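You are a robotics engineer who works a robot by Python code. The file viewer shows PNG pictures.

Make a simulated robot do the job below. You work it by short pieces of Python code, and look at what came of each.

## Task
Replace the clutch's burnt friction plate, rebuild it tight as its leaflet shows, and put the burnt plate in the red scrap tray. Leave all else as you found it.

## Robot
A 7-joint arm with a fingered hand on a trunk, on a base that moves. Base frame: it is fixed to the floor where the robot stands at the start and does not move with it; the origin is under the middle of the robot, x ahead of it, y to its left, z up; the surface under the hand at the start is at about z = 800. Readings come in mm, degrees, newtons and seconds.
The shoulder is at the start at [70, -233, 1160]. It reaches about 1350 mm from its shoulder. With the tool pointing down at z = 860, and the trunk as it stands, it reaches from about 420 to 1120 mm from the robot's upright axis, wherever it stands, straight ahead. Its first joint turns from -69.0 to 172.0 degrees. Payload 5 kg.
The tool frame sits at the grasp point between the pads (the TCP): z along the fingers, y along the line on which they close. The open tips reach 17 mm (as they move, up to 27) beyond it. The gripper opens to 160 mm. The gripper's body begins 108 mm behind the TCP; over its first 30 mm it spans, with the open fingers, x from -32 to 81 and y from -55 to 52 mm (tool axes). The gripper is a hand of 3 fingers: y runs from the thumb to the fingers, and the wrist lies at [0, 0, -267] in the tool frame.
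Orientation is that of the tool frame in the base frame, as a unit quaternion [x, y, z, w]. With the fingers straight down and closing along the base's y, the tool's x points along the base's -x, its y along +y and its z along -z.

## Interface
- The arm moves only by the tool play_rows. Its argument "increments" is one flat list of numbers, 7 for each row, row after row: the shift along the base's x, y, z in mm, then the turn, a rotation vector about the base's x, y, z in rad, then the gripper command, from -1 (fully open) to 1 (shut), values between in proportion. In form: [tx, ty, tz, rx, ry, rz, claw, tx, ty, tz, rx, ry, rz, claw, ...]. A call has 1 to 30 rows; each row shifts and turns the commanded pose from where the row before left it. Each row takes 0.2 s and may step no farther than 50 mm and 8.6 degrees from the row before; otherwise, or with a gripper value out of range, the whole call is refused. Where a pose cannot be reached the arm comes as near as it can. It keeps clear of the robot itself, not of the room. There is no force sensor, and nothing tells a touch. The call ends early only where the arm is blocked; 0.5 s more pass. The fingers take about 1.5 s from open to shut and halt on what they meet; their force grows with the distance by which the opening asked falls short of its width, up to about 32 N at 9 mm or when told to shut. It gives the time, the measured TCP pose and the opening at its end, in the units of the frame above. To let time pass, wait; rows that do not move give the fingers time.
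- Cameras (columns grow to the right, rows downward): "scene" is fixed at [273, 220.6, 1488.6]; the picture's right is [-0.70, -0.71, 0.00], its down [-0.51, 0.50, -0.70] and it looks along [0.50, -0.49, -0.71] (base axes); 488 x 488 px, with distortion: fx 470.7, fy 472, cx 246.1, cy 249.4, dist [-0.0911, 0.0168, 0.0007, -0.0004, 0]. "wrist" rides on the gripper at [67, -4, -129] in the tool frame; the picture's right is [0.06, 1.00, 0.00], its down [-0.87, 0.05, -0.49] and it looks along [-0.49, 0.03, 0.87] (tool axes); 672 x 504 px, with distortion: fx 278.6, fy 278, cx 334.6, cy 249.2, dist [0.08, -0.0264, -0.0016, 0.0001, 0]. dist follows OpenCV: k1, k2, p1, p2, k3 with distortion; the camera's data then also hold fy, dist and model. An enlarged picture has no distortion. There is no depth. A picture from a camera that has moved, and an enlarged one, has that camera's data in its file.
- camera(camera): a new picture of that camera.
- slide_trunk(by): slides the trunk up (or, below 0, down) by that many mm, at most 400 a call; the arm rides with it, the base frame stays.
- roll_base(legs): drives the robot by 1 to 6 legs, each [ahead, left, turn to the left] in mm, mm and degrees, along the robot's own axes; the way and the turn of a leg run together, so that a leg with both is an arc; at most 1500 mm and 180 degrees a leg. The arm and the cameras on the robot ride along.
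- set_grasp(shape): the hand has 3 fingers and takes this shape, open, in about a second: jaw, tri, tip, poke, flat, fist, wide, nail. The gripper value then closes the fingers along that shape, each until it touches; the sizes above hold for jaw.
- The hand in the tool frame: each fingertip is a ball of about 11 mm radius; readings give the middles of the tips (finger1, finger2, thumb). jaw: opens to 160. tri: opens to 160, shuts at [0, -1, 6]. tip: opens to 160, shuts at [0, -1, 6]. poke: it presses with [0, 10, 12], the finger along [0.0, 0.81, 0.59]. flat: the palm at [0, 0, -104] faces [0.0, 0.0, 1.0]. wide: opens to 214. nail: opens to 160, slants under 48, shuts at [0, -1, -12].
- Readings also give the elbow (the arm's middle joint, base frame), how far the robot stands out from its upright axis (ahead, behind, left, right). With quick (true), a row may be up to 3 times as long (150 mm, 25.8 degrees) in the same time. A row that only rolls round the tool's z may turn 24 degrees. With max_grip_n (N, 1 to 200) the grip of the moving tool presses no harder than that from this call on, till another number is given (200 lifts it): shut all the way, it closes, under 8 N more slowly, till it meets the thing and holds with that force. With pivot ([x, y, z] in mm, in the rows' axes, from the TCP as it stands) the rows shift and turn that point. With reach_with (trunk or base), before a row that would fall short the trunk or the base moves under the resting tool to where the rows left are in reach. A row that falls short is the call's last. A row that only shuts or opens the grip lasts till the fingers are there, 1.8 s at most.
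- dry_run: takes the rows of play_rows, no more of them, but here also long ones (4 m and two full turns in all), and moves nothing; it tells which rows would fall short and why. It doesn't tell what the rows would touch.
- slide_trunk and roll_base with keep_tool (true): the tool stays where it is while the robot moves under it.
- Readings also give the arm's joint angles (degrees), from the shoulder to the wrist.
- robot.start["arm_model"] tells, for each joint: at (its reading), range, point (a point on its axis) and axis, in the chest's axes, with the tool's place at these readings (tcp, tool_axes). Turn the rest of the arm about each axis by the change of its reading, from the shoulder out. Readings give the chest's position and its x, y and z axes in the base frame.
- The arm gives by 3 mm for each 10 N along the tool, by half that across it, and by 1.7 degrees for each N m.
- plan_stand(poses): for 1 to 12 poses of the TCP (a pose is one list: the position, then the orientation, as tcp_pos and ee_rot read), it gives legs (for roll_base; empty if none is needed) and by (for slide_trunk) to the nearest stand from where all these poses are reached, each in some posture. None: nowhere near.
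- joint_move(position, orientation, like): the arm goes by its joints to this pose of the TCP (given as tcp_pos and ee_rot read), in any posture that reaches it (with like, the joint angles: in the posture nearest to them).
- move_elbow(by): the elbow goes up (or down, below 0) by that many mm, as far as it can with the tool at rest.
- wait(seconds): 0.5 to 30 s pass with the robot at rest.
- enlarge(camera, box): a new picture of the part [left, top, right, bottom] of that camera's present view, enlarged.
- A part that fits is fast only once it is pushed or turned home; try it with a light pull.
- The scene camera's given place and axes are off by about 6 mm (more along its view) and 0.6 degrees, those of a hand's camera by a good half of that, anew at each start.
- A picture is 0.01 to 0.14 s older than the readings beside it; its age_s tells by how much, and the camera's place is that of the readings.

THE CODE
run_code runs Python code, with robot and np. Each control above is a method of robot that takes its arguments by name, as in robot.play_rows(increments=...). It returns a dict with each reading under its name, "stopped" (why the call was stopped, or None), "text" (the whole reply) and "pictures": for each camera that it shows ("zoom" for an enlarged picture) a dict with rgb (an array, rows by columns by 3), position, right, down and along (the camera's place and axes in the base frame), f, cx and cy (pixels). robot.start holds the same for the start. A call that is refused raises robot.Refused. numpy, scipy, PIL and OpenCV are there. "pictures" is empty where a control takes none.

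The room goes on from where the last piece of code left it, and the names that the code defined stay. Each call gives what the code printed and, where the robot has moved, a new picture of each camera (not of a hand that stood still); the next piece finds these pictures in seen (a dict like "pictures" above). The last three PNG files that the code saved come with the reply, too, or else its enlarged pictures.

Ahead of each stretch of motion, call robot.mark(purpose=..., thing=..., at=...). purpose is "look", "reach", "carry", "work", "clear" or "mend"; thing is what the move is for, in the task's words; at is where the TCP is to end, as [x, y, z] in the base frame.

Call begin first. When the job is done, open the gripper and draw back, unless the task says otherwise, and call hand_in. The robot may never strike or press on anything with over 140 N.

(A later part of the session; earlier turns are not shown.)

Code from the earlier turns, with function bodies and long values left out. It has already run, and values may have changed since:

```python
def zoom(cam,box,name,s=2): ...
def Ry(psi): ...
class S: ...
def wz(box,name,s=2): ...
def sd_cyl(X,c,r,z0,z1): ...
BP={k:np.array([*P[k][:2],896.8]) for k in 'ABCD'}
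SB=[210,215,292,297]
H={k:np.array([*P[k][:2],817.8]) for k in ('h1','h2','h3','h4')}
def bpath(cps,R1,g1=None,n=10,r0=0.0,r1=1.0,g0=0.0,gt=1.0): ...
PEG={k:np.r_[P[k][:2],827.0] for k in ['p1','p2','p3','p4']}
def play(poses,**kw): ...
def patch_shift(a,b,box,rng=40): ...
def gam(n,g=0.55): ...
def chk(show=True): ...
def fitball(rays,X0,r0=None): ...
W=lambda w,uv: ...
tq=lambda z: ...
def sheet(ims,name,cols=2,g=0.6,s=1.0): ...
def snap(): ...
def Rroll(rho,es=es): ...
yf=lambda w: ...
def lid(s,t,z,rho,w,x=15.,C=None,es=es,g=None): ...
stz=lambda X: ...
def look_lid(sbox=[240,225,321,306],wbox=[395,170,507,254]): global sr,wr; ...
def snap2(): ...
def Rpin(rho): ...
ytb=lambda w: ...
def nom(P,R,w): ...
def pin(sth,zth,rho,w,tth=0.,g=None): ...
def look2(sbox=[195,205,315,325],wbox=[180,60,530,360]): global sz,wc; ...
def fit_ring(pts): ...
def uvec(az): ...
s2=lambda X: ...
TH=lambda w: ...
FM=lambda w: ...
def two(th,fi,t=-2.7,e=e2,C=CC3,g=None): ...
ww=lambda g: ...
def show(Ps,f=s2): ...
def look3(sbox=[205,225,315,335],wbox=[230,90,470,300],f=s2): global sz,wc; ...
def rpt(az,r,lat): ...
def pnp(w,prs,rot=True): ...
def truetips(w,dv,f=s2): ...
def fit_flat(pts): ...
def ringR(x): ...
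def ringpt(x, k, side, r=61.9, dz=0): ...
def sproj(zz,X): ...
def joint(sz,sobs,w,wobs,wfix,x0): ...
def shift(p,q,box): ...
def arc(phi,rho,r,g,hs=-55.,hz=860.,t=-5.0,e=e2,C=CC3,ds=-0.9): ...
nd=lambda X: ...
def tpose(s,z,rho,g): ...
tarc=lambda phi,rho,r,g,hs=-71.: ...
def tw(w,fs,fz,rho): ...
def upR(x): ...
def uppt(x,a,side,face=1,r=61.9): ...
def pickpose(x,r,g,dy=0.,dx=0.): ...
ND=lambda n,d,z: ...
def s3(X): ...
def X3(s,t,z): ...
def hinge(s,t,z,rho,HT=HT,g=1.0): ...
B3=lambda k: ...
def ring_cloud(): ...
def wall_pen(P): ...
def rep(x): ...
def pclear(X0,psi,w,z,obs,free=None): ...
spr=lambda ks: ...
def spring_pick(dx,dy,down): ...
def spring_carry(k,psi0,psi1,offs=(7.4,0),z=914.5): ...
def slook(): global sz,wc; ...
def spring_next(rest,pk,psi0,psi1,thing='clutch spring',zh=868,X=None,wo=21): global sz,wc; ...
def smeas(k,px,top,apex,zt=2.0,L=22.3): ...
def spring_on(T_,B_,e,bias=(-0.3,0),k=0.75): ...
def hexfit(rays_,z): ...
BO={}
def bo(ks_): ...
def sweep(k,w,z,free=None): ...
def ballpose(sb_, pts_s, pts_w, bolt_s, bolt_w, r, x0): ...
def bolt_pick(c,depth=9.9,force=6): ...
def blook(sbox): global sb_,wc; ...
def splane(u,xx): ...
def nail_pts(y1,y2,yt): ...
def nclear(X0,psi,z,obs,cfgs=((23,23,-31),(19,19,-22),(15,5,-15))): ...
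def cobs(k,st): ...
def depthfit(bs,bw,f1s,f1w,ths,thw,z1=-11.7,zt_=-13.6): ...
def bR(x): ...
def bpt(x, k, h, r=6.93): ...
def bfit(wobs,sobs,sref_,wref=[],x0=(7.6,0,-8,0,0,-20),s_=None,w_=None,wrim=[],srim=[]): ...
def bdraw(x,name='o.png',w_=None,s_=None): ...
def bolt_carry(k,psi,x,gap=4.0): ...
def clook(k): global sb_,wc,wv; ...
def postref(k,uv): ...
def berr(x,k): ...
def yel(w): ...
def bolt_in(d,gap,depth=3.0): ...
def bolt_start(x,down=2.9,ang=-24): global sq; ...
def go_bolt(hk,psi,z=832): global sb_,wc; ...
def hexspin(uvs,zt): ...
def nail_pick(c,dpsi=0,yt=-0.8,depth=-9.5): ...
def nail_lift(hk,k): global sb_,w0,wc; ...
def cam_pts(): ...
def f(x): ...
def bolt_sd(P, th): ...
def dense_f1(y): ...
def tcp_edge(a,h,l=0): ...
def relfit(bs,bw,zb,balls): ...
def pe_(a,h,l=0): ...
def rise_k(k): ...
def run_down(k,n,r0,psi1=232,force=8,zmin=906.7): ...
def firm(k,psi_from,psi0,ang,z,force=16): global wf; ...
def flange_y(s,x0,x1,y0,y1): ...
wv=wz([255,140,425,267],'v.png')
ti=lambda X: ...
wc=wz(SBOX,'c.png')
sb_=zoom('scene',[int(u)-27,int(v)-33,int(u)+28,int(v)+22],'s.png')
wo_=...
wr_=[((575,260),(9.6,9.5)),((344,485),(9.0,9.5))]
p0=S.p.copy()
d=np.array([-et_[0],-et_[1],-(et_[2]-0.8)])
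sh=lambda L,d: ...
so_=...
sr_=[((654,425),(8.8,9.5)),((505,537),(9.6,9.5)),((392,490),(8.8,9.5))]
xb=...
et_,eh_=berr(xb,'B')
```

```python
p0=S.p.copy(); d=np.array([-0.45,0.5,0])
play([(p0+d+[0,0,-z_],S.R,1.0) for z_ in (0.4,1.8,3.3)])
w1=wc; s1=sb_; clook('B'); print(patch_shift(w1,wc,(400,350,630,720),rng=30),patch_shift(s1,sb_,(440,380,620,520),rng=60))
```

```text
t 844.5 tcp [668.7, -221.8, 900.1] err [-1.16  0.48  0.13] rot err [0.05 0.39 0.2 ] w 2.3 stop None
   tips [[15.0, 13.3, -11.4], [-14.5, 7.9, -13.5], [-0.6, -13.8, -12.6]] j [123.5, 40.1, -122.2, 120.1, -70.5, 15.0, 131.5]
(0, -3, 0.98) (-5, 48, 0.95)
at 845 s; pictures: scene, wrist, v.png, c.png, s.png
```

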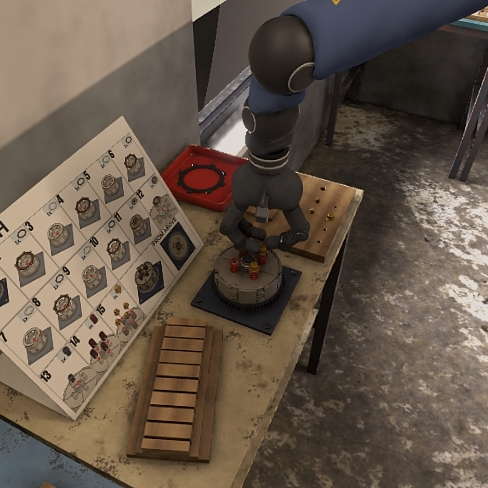

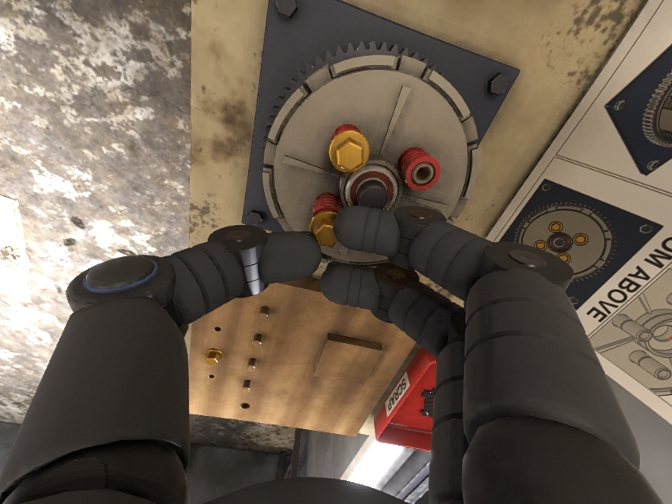

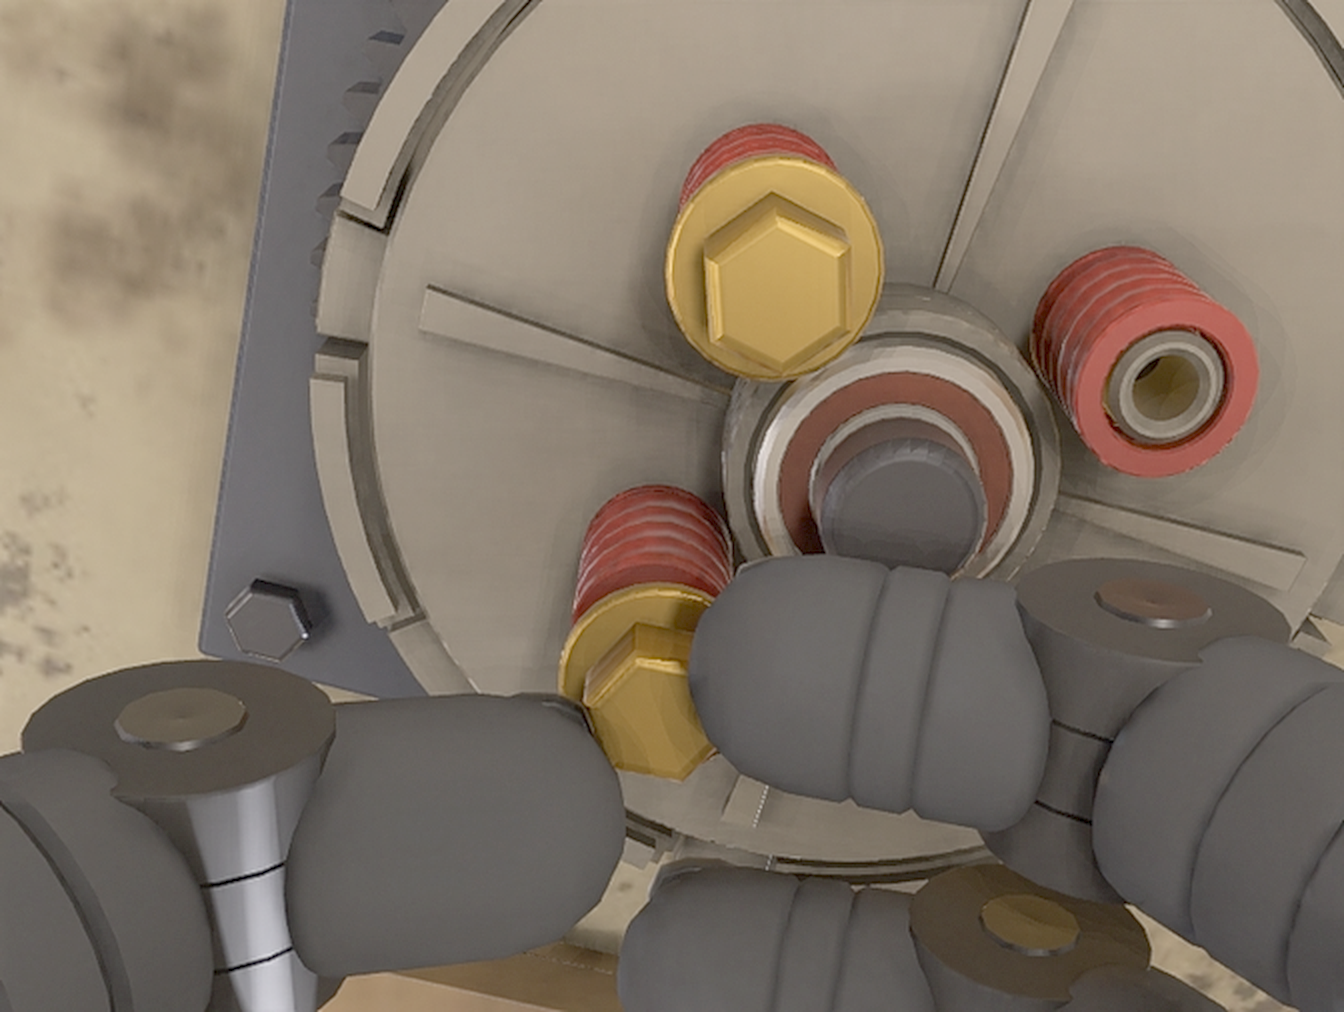

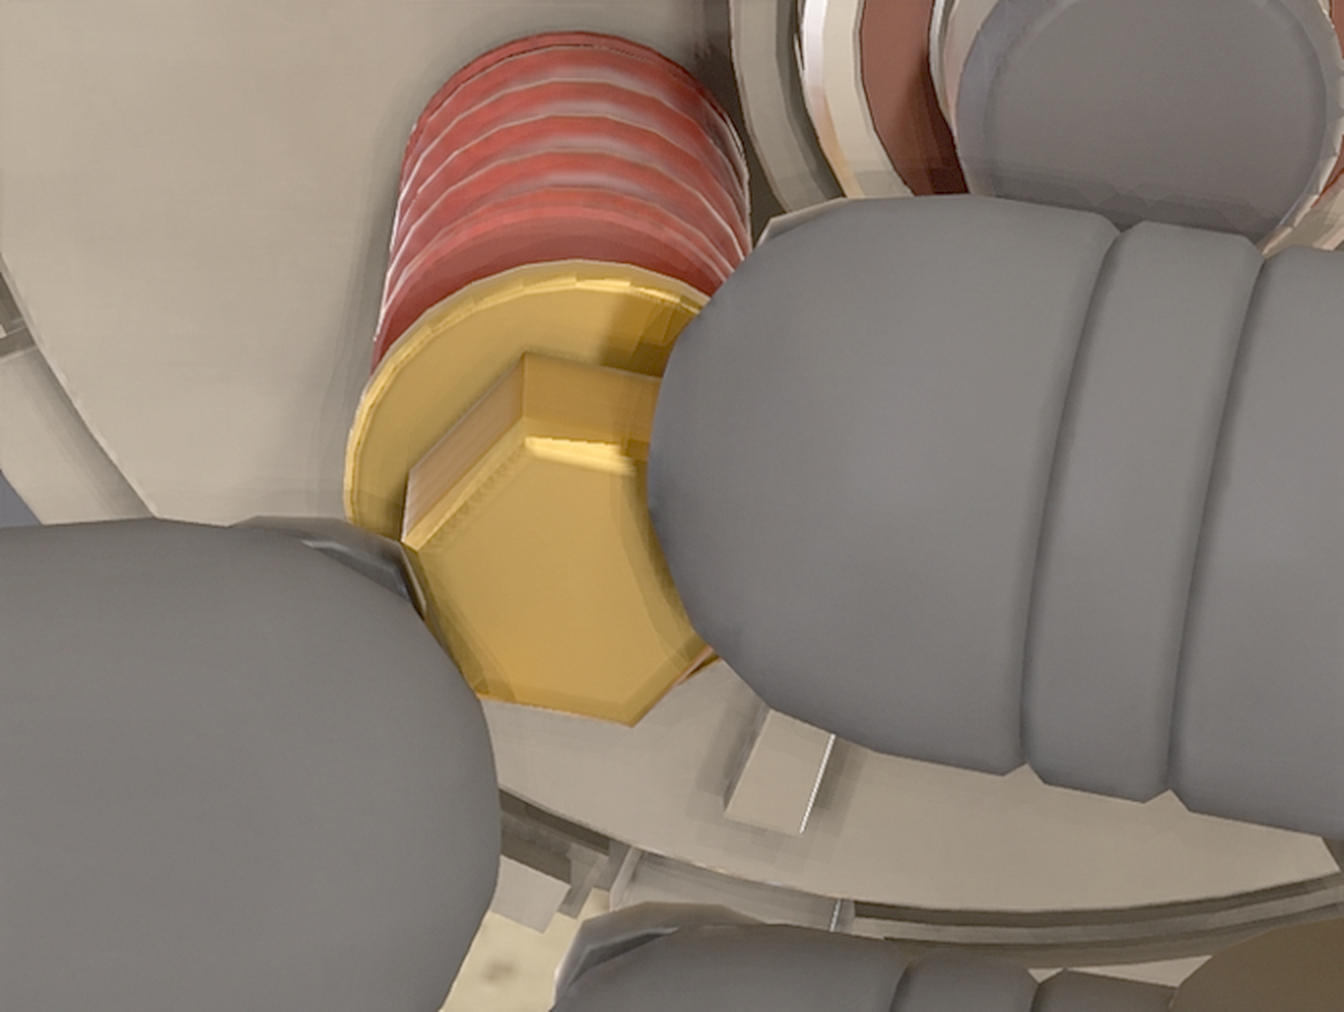

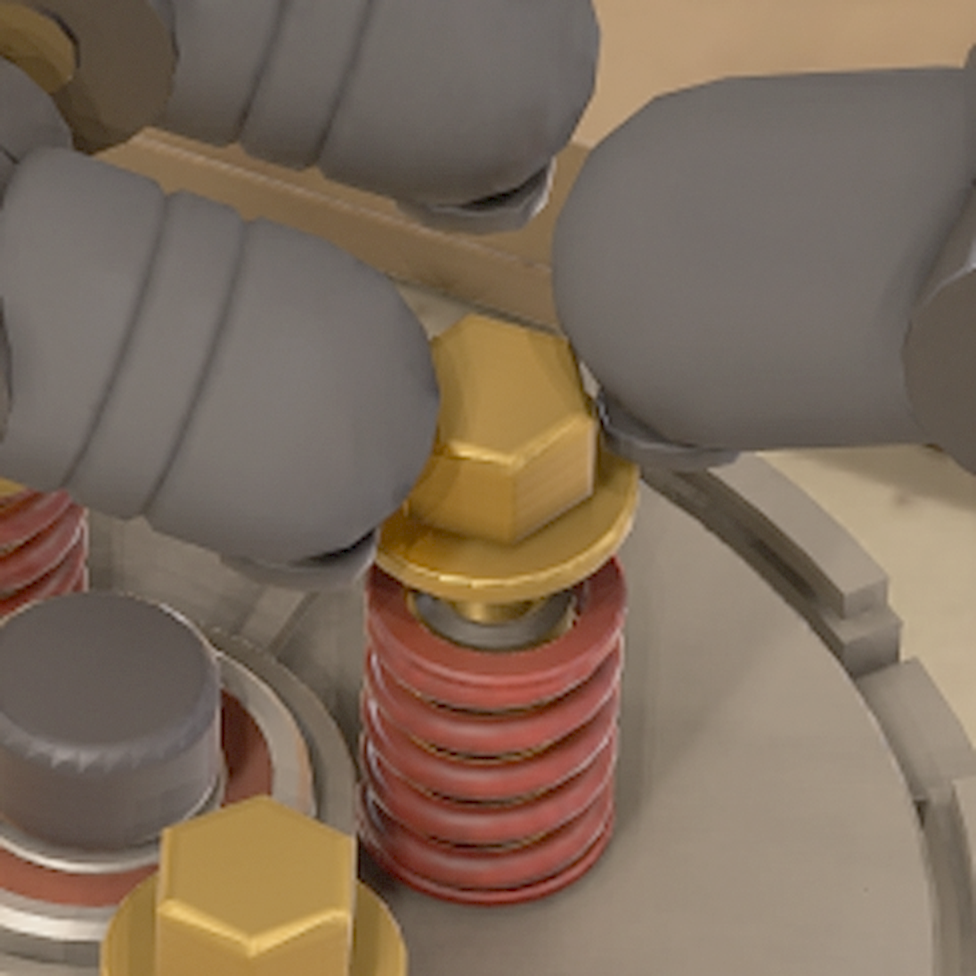

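```python
bolt_start(xb,down=2.9,ang=-20)
wv=wz([235,100,425,290],'v.png'); wvB=wv
print('rise B',rise_k('B'))
print({a:nclear(BO['h3'][0],a,821,[(PEG[k],4.6,817.8,827) for k in PEG],cfgs=((18.5,18.5,-20),(13,8,-14))) for a in (-70,-65,-60,-55,-50)})
go_bolt('h3',-58)
zs_=zoom('scene',SB,'r.png'); gam('r.png'); print('rise B',rise_k('B'))
```

```text
t 845.8 tcp [666.0, -222.7, 897.7] err [-1.7   0.52  0.63] rot err [0.1  0.27 0.47] w 1.9 stop None
   tips [[15.0, 13.3, -11.4], [-14.5, 7.9, -13.5], [-0.6, -13.8, -12.6]] j [123.0, 40.1, -121.6, 120.1, -71.5, 15.1, 151.4]
t 847.8 tcp [668.1, -222.4, 914.8] err [ 0.4   0.82 -0.27] rot err [0.1  0.28 0.54] w 13.0 stop None
   tips [[14.6, 19.3, -10.6], [-14.9, 17.4, -12.2], [-0.7, -19.0, -12.9]] j [124.1, 40.1, -120.7, 119.8, -72.5, 16.7, 150.9]
rise B (5.04, 0.15, 0.92)
{-70: (2.4, 'f1'), -65: (2.9, 'f1'), -60: (2.9, 'f2'), -55: (2.5, 'f2'), -50: (0.7, 'f2')}
[(34, 919), (43, 924), (63, 926), (94, 926), (132, 921), (170, 910), (205, 896), (231, 880), (248, 864), (257, 849), (260, 839), (261, 832)]
t 850.5 tcp [687.5, -452.4, 830.9] err [-0.6   0.38 -1.1 ] rot err [0.21 0.14 0.1 ] w 13.0 stop None
   tips [[14.6, 19.3, -10.6], [-14.9, 17.4, -12.2], [-0.7, -19.0, -12.9]] j [124.3, 57.6, -133.3, 110.7, -71.4, 11.7, 106.2]
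rise B (5.04, 0.15, 0.94)
at 851 s; pictures: scene, wrist, c.png, s.png, r.png
```

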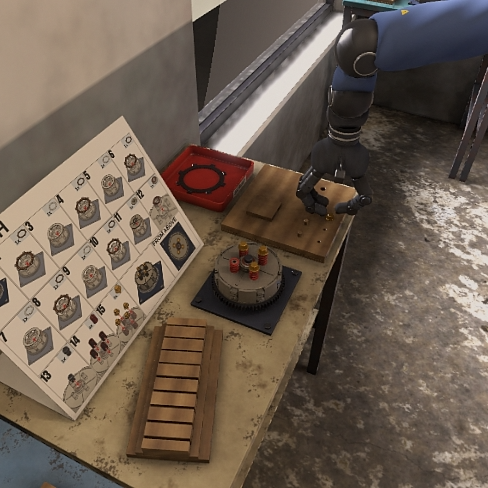

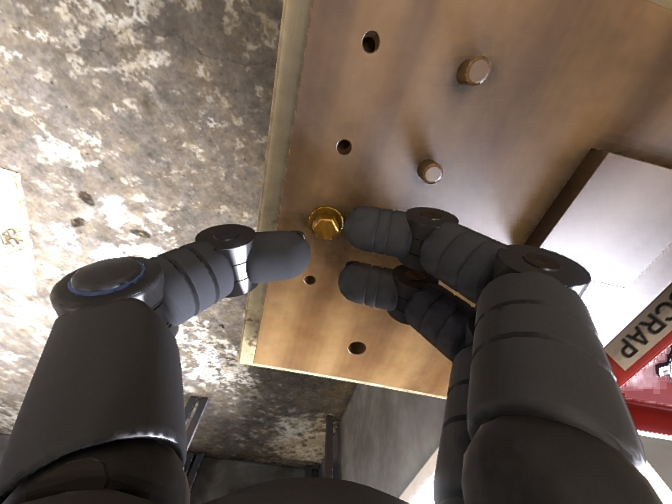

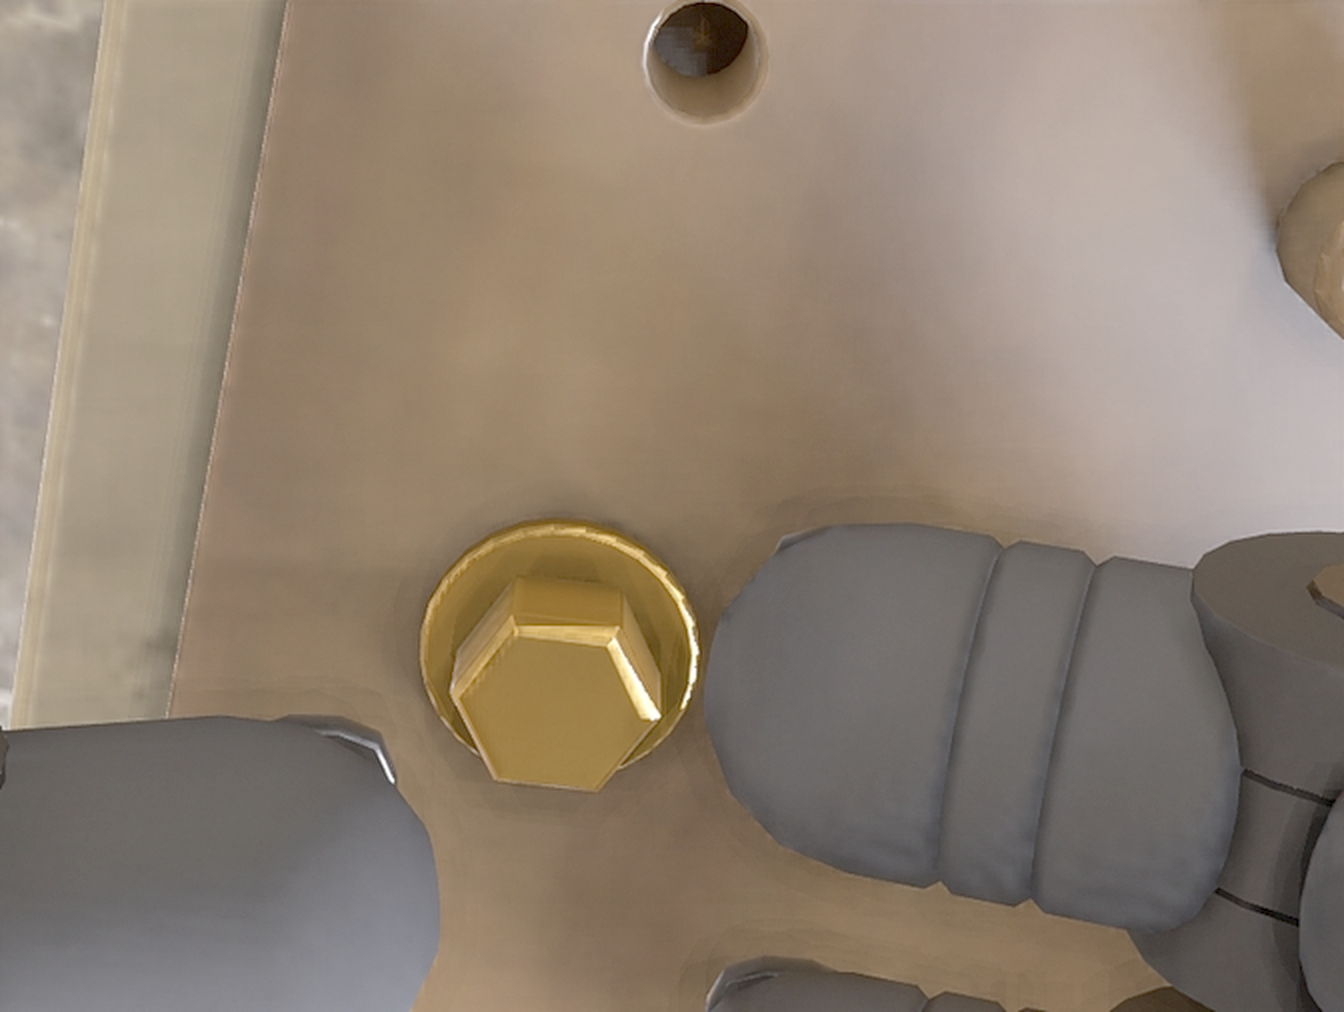

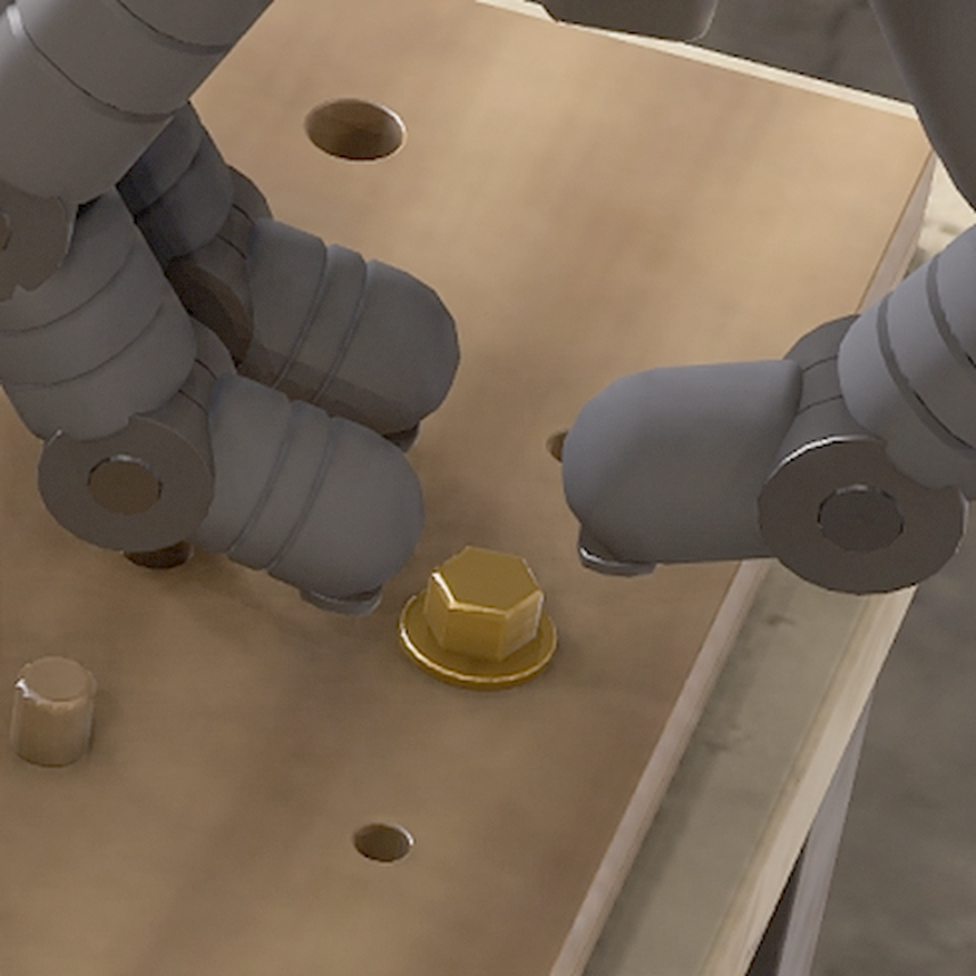

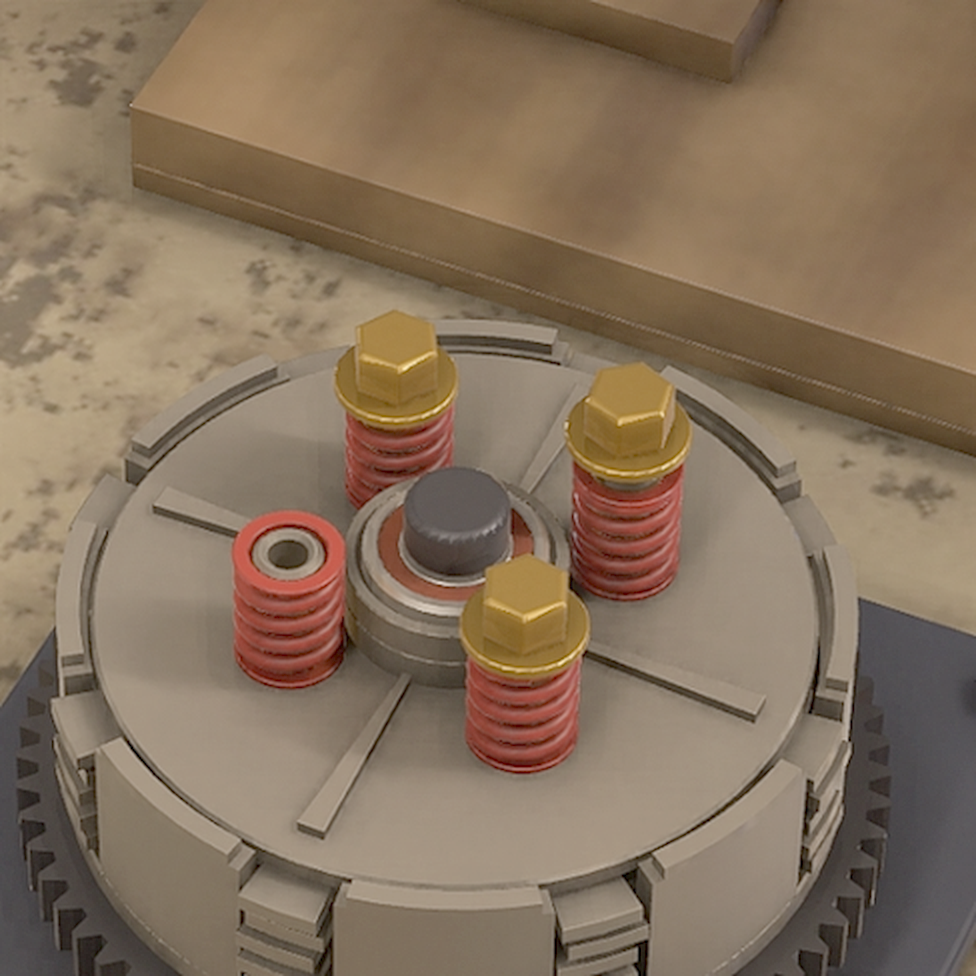

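```python
cb,xx=depthfit((485,578),(556,708),[(425,515),(408,462),(408,565)],[(703,700),(724,608),(782,845)],[(561,465),(585,403),(575,515)],[(440,915),(405,797),(424,990)])
print(cb,hexspin([(515,625),(621,626),(662,718),(598,792),(494,781),(450,693)],cb[2]+0.6)[0])
assert -1<cb[2]<5
nail_pick(cb,0,depth=-7.0); nail_lift('h3','C')
```

```text
[  2.08  15.46  17.32 -11.61  -0.03 -19.44 -13.63] [ 0.11 -0.    0.27 -0.23 -0.09 -0.07 -0.17 -0.14 -0.3   0.18  0.25  0.16  0.23 -0.02  0.09 -0.03]
[ 7.03 -1.18  2.08] -26.311675358149348
t 852.3 tcp [687.3, -453.7, 823.3] err [-0.78 -0.24  0.38] rot err [0.21 0.14 0.1 ] w 3.1 stop None
   tips [[15.1, 12.9, -10.8], [-15.7, 8.1, -11.8], [0.4, -15.1, -13.4]] j [123.5, 57.8, -133.3, 110.6, -70.9, 11.0, 106.1]
width 3.1
t 853.6 tcp [685.8, -453.1, 839.5] err [-2.28  0.36 -0.42] rot err [ 0.26 -0.01  0.1 ] w 1.7 stop None
   tips [[15.1, 12.9, -10.8], [-13.6, 8.4, -12.9], [0.5, -13.9, -13.0]] j [124.7, 58.0, -132.6, 110.8, -72.4, 11.9, 106.1]
at 854 s; pictures: scene, wrist, c0.png, c.png, s.png
```

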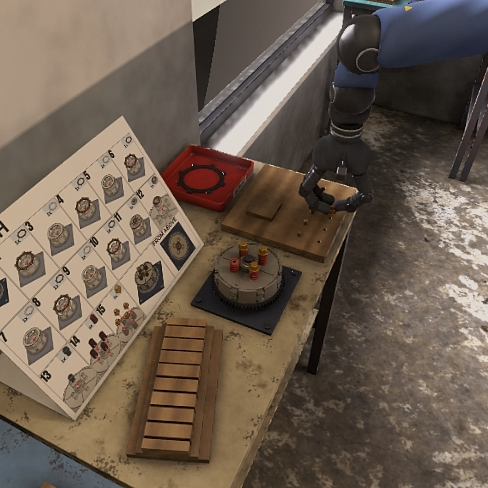

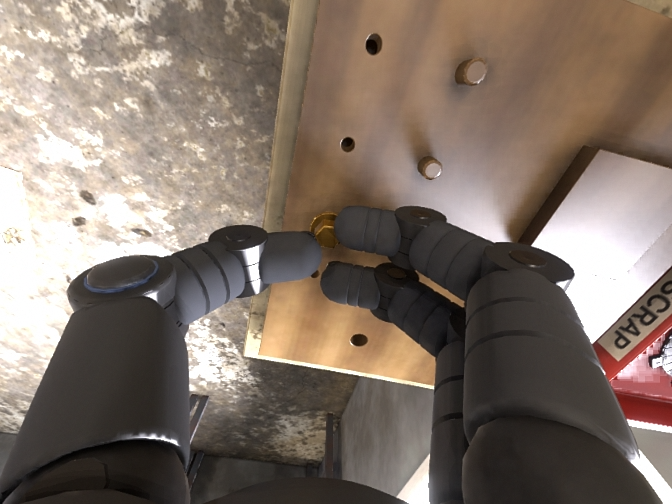

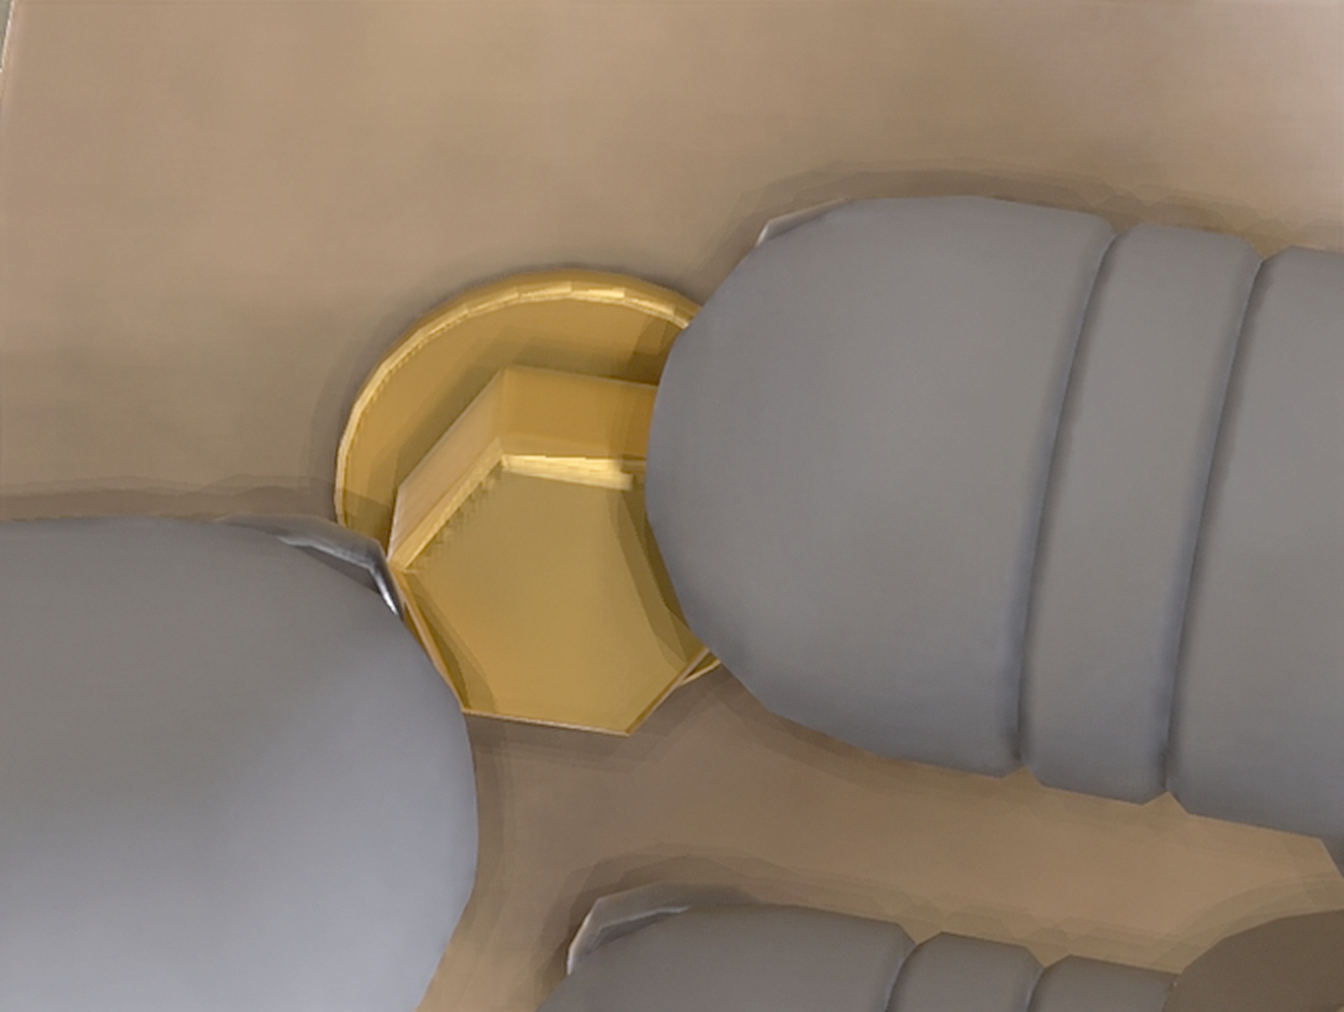

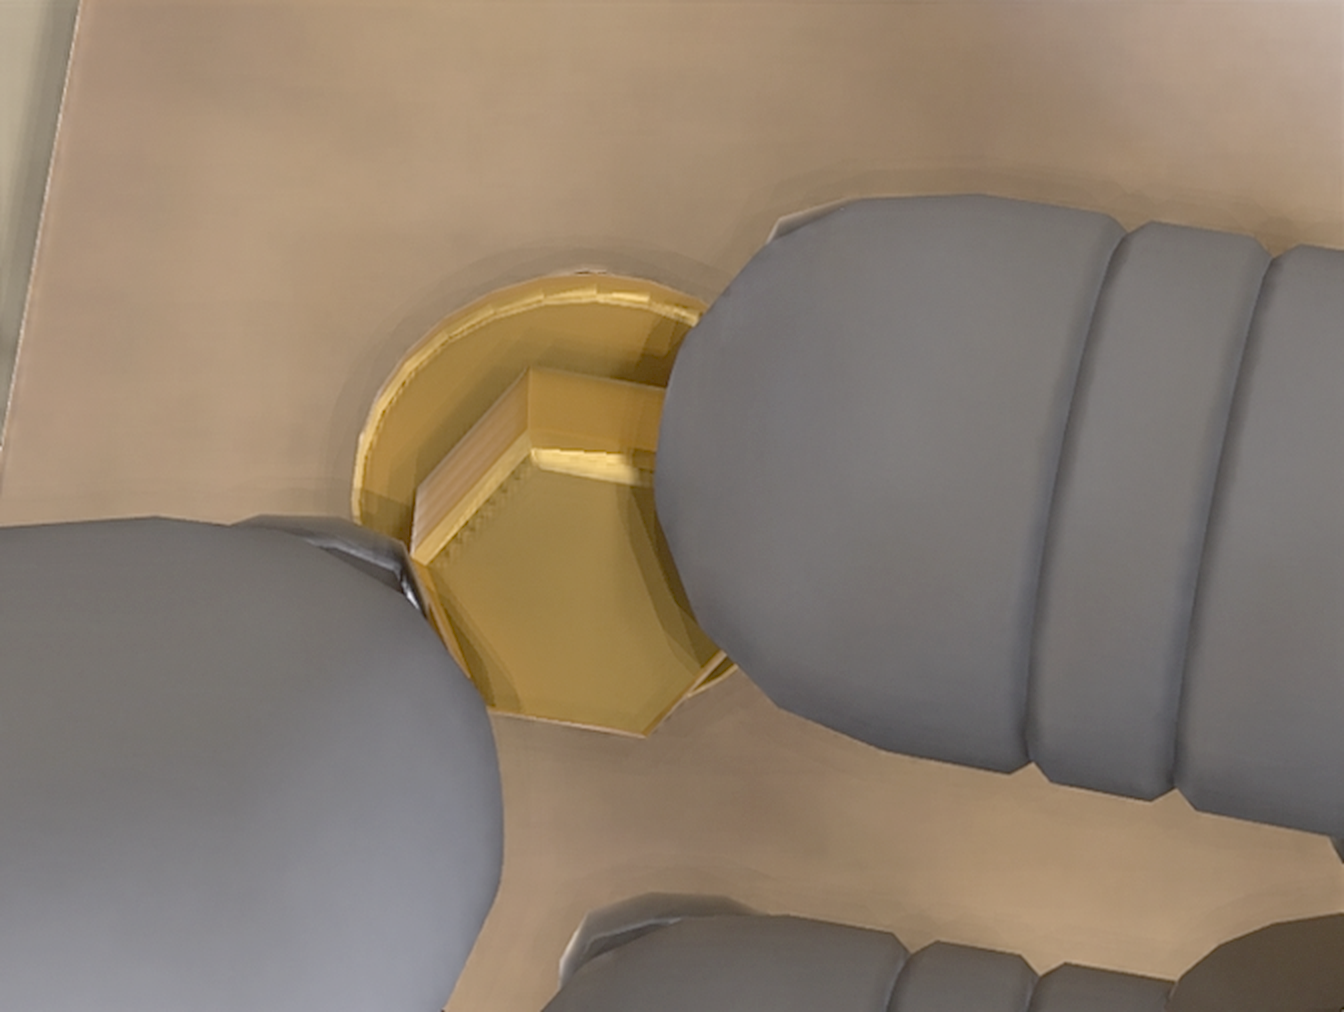

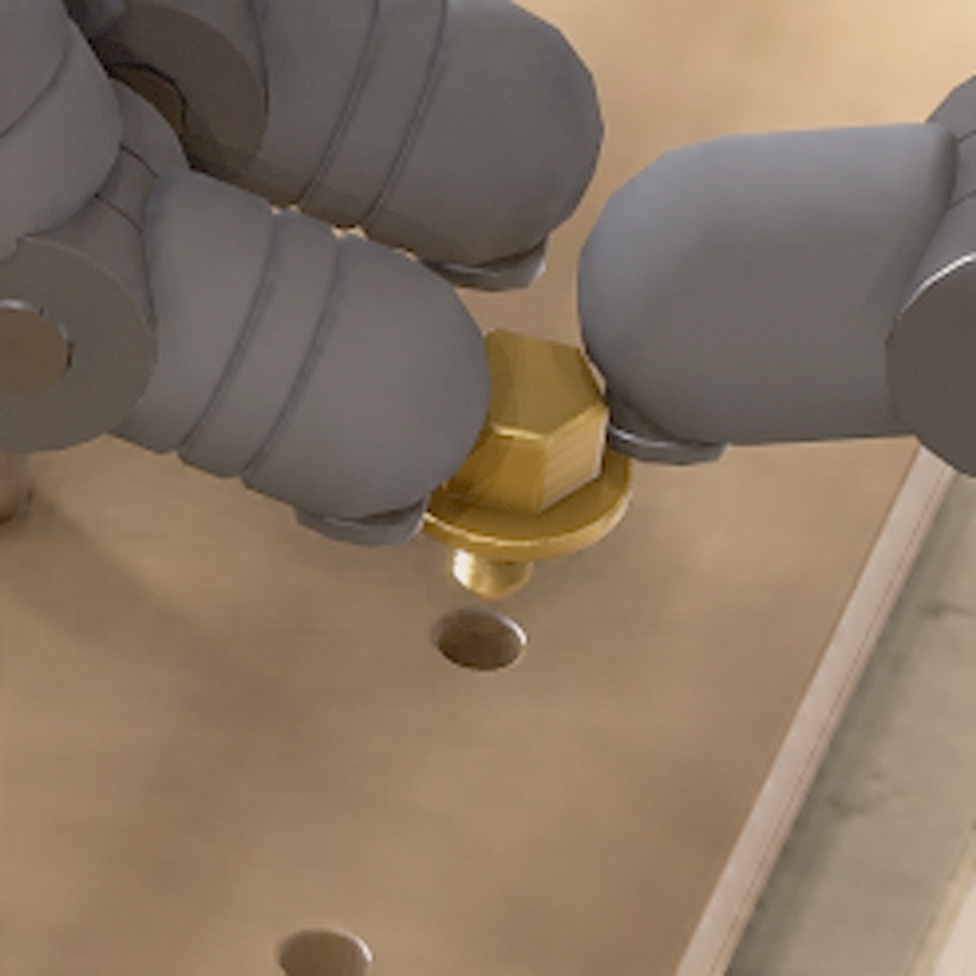

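```python
wo_=[((530,441),(0,0.6)),((411,560),(-1,0.6)),((648,738),(3,0.6)),((490,712),(4,0.6)),((531,367),(0,8)),((417,486),(-1,8))]
wr_=[((580,274),(9.6,9.5)),((352,498),(9.0,9.5))]
xb=bfit(wo_,[((545,440),(0,0.6)),((607,404),(-1,0.6)),((497,330),(3,0.4)),((540,514),(0,8)),((600,474),(-1,8)),((491,585),(0,20.6,0))],((480,639),H['h3']),wrim=wr_,x0=(7,0,-5.5,0,0,-23))
R1=Ry(-49)*bR(xb).inv(); tip=bpt(xb,0,20.6,0); hv=B3('C')+[0,0,4.5]-R1.apply(tip); p0=S.p.copy()
Pq=bpath([p0+[0,0,95],hv+[0,-70,45],hv+[0,0,36],hv],R1,n=15,r0=0.1,r1=0.8)
obs=cobs('C',dict(A=0,D=0,B=5.1)); hq=np.r_[np.concatenate(list(nail_pts(13,8,-14).values())),[tip]]
print([round(float(min(sd_cyl(R.apply(hq)+p,np.array(c[:2]),r,z0,z1).min() for c,r,z0,z1 in obs))) for p,R,g in Pq])
play(Pq,quick=True); clook('C')
```

```text
top [ 6.47  0.76 -5.53] tilt [2.1 0.1] spin -23 tip [ 6.51 -0.01 15.05] dv [-0.42 -0.33 -0.22] rms 0.77
[186, 179, 165, 145, 120, 92, 67, 45, 28, 24, 22, 24, 22, 18, 13]
t 857.0 tcp [690.3, -173.0, 907.1] err [-0.63 -0.27  0.55] rot err [-0.12 -0.12  0.22] w 1.6 stop None
   tips [[15.1, 12.9, -10.8], [-13.6, 8.4, -12.9], [0.5, -13.9, -13.0]] j [122.3, 36.6, -120.3, 117.1, -68.1, 16.6, 126.4]
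at 857 s; pictures: scene, wrist, v.png, c.png, s.png
```

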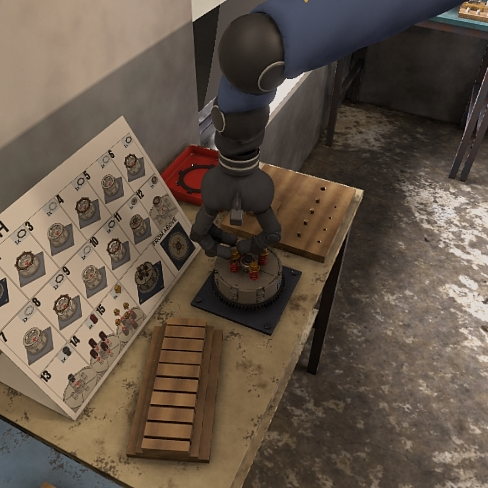

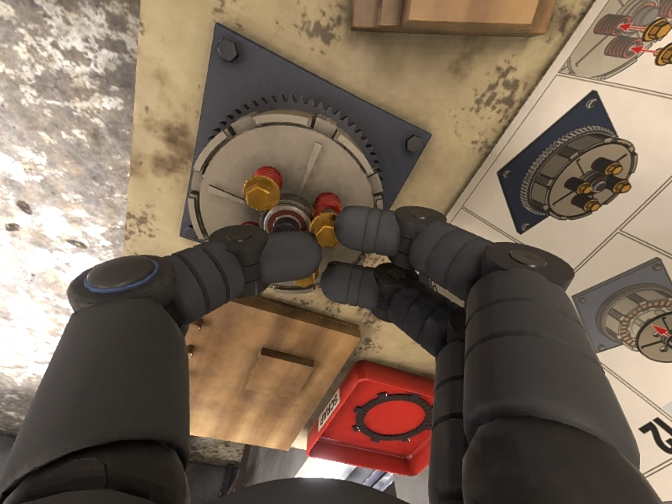

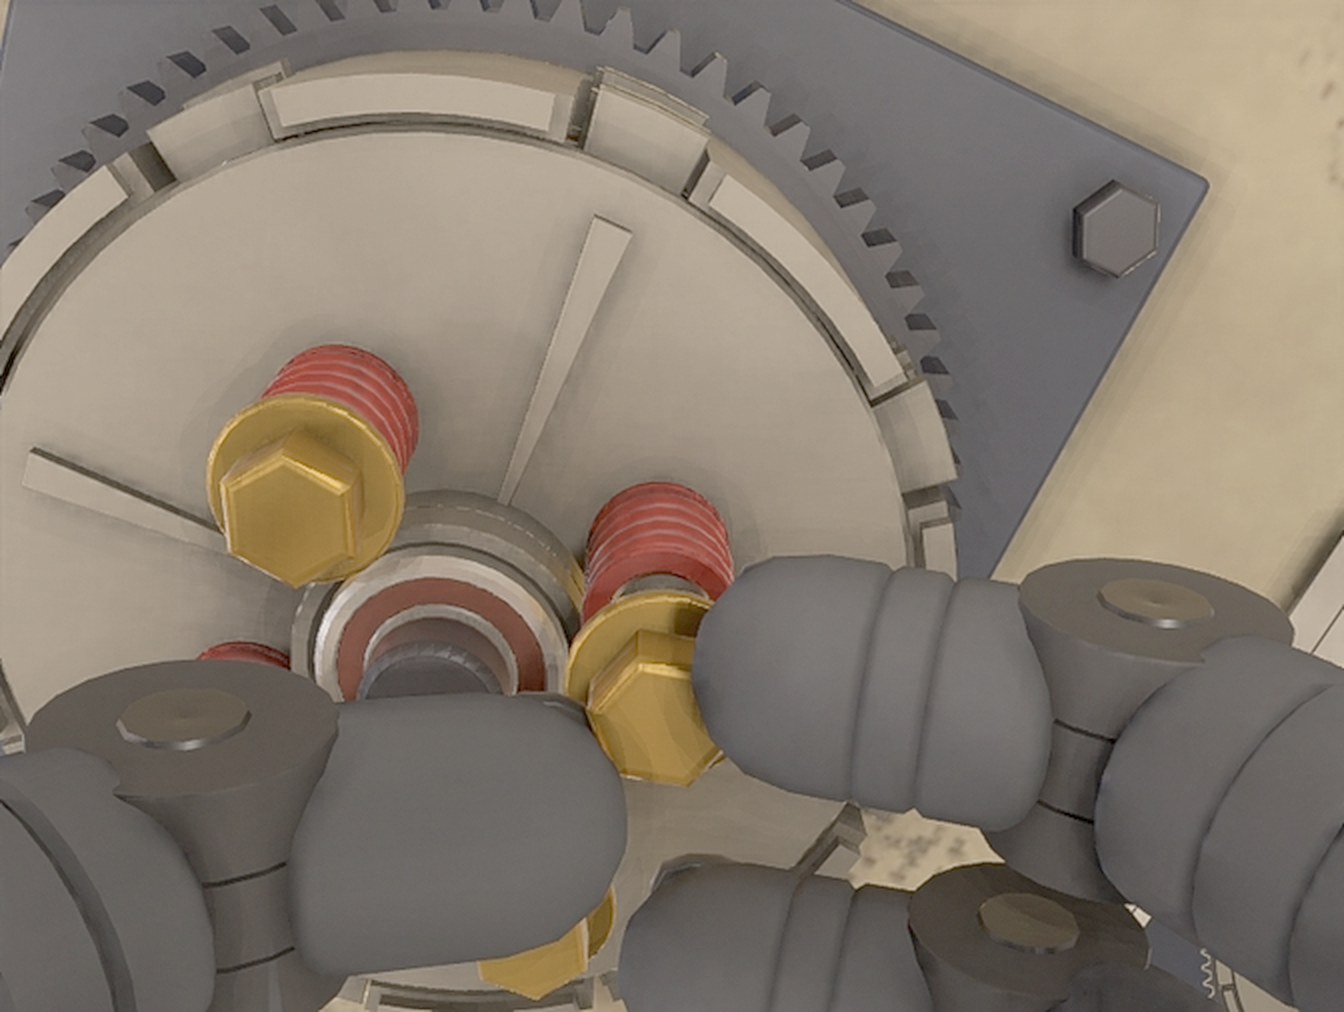

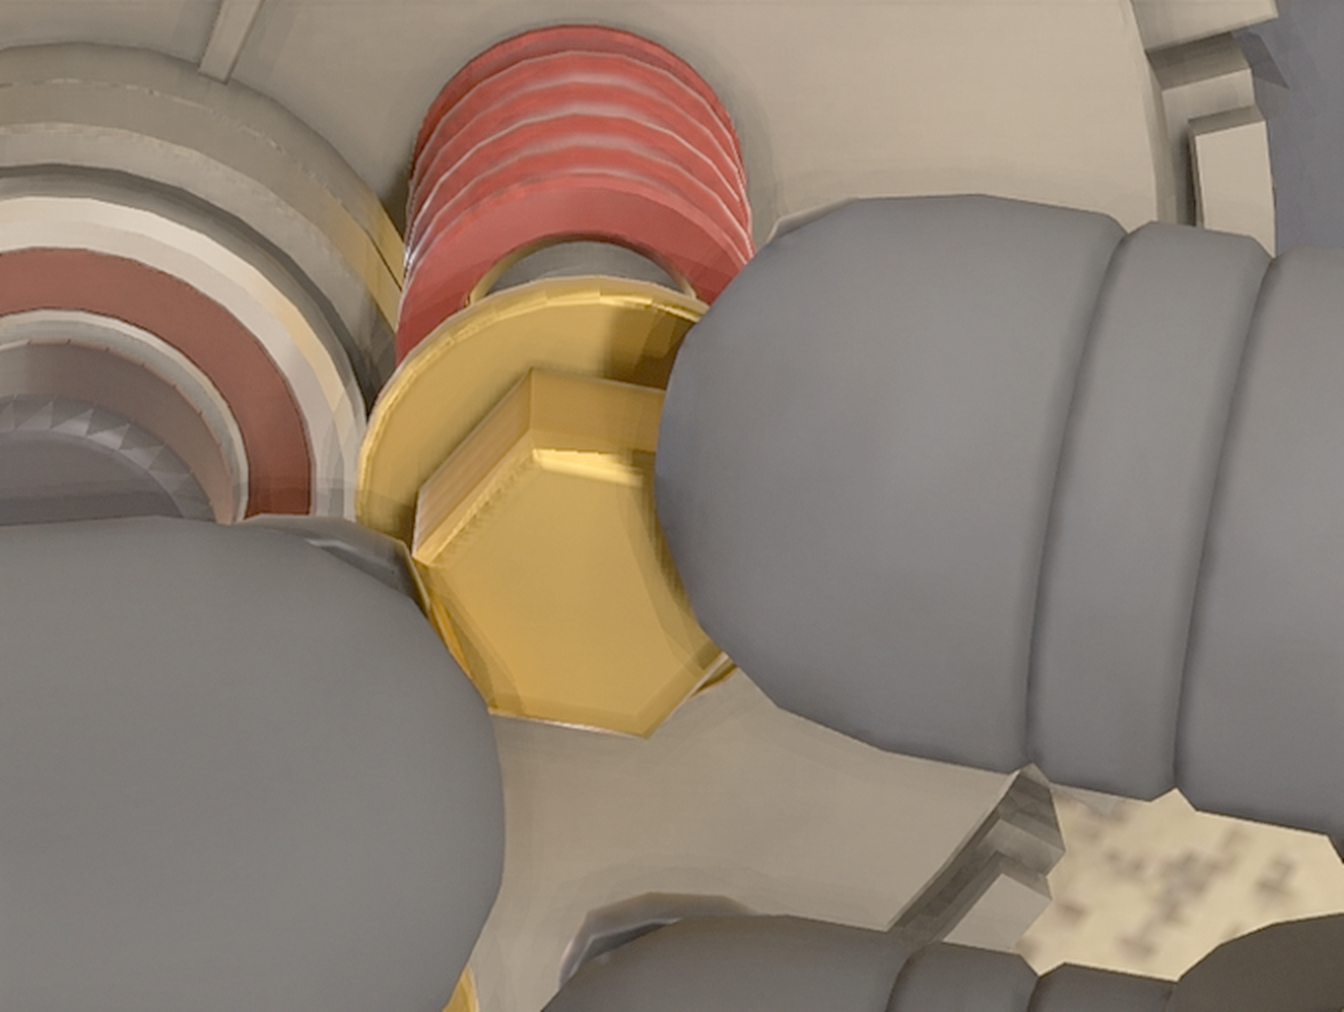

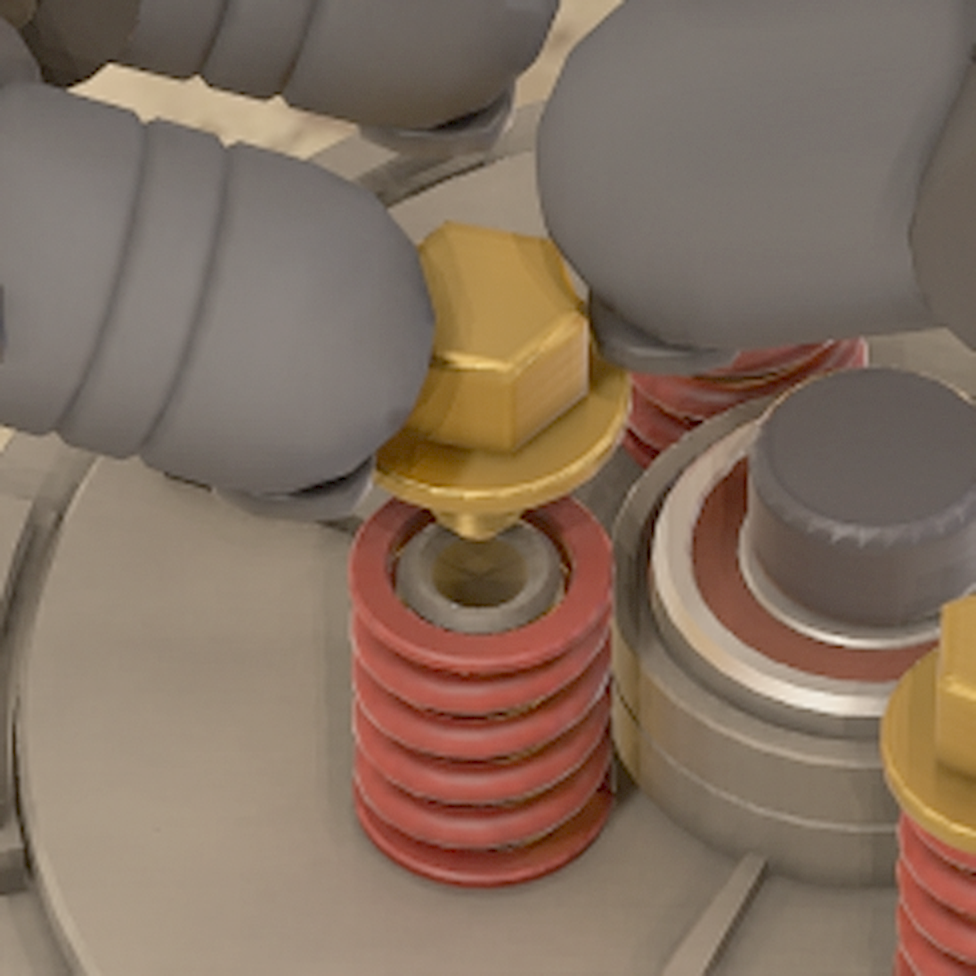

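```python
wo_=[((532,442),(0,0.6)),((412,560),(-1,0.6)),((649,739),(3,0.6)),((490,712),(4,0.6)),((533,369),(0,8)),((419,488),(-1,8))]
wr_=[((582,277),(9.6,9.5)),((356,500),(9.0,9.5))]
so_=[((513,373),(0,0.6)),((587,318),(-1,0.6)),((446,222),(3,0.4)),((512,453),(0,8)),((585,395),(-1,8)),((478,524),(0,20.6,0))]
sr_=[((631,385),(8.8,9.5)),((500,512),(9.6,9.5)),((375,478),(8.8,9.5))]
ex=wc['Rt'].apply([1,0,0]); ex[2]=0; ex/=np.linalg.norm(ex)
xb=bfit(wo_,so_,((481,573),B3('C')),wref=[(wc,(583,241),B3('C')+5.7*ex),(wv,(288,520),np.r_[BP['D'][:2],896.7])],wrim=wr_,srim=sr_,x0=xb[:6])
et_,eh_=berr(xb,'C')
assert np.abs(et_[:2]).max()<1.8 and 1.5<et_[2]<7
p0=S.p.copy(); d=np.array([-et_[0],-et_[1],-(et_[2]-0.9)])
play([(p0+d*np.array([a,a,b]),S.R,1.0) for a,b in ((0.8,0.4),(1,1))])
s1=sb_; clook('C'); print(patch_shift(s1,sb_,(440,330,600,480),rng=70))
```

```text
top [ 6.74  0.77 -6.27] tilt [ 1.9 -0.3] spin -23 tip [ 6.65  0.08 14.32] dv [-0.27  1.34  0.83] rms 0.89
tip-post [-0.61  0.69  5.72] top-post [-0.77  0.75 26.32] true-cmd [-0.5  0.6  0.5]
t 857.6 tcp [690.9, -174.2, 901.0] err [-0.64 -0.78 -0.73] rot err [-0.12 -0.12  0.22] w 1.6 stop None
   tips [[15.1, 12.9, -10.8], [-13.6, 8.4, -12.9], [0.5, -13.9, -13.0]] j [121.9, 36.6, -120.4, 117.1, -67.9, 16.1, 126.3]
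(4, 37, 0.98)
at 858 s; pictures: scene, wrist, v.png, c.png, s.png
```

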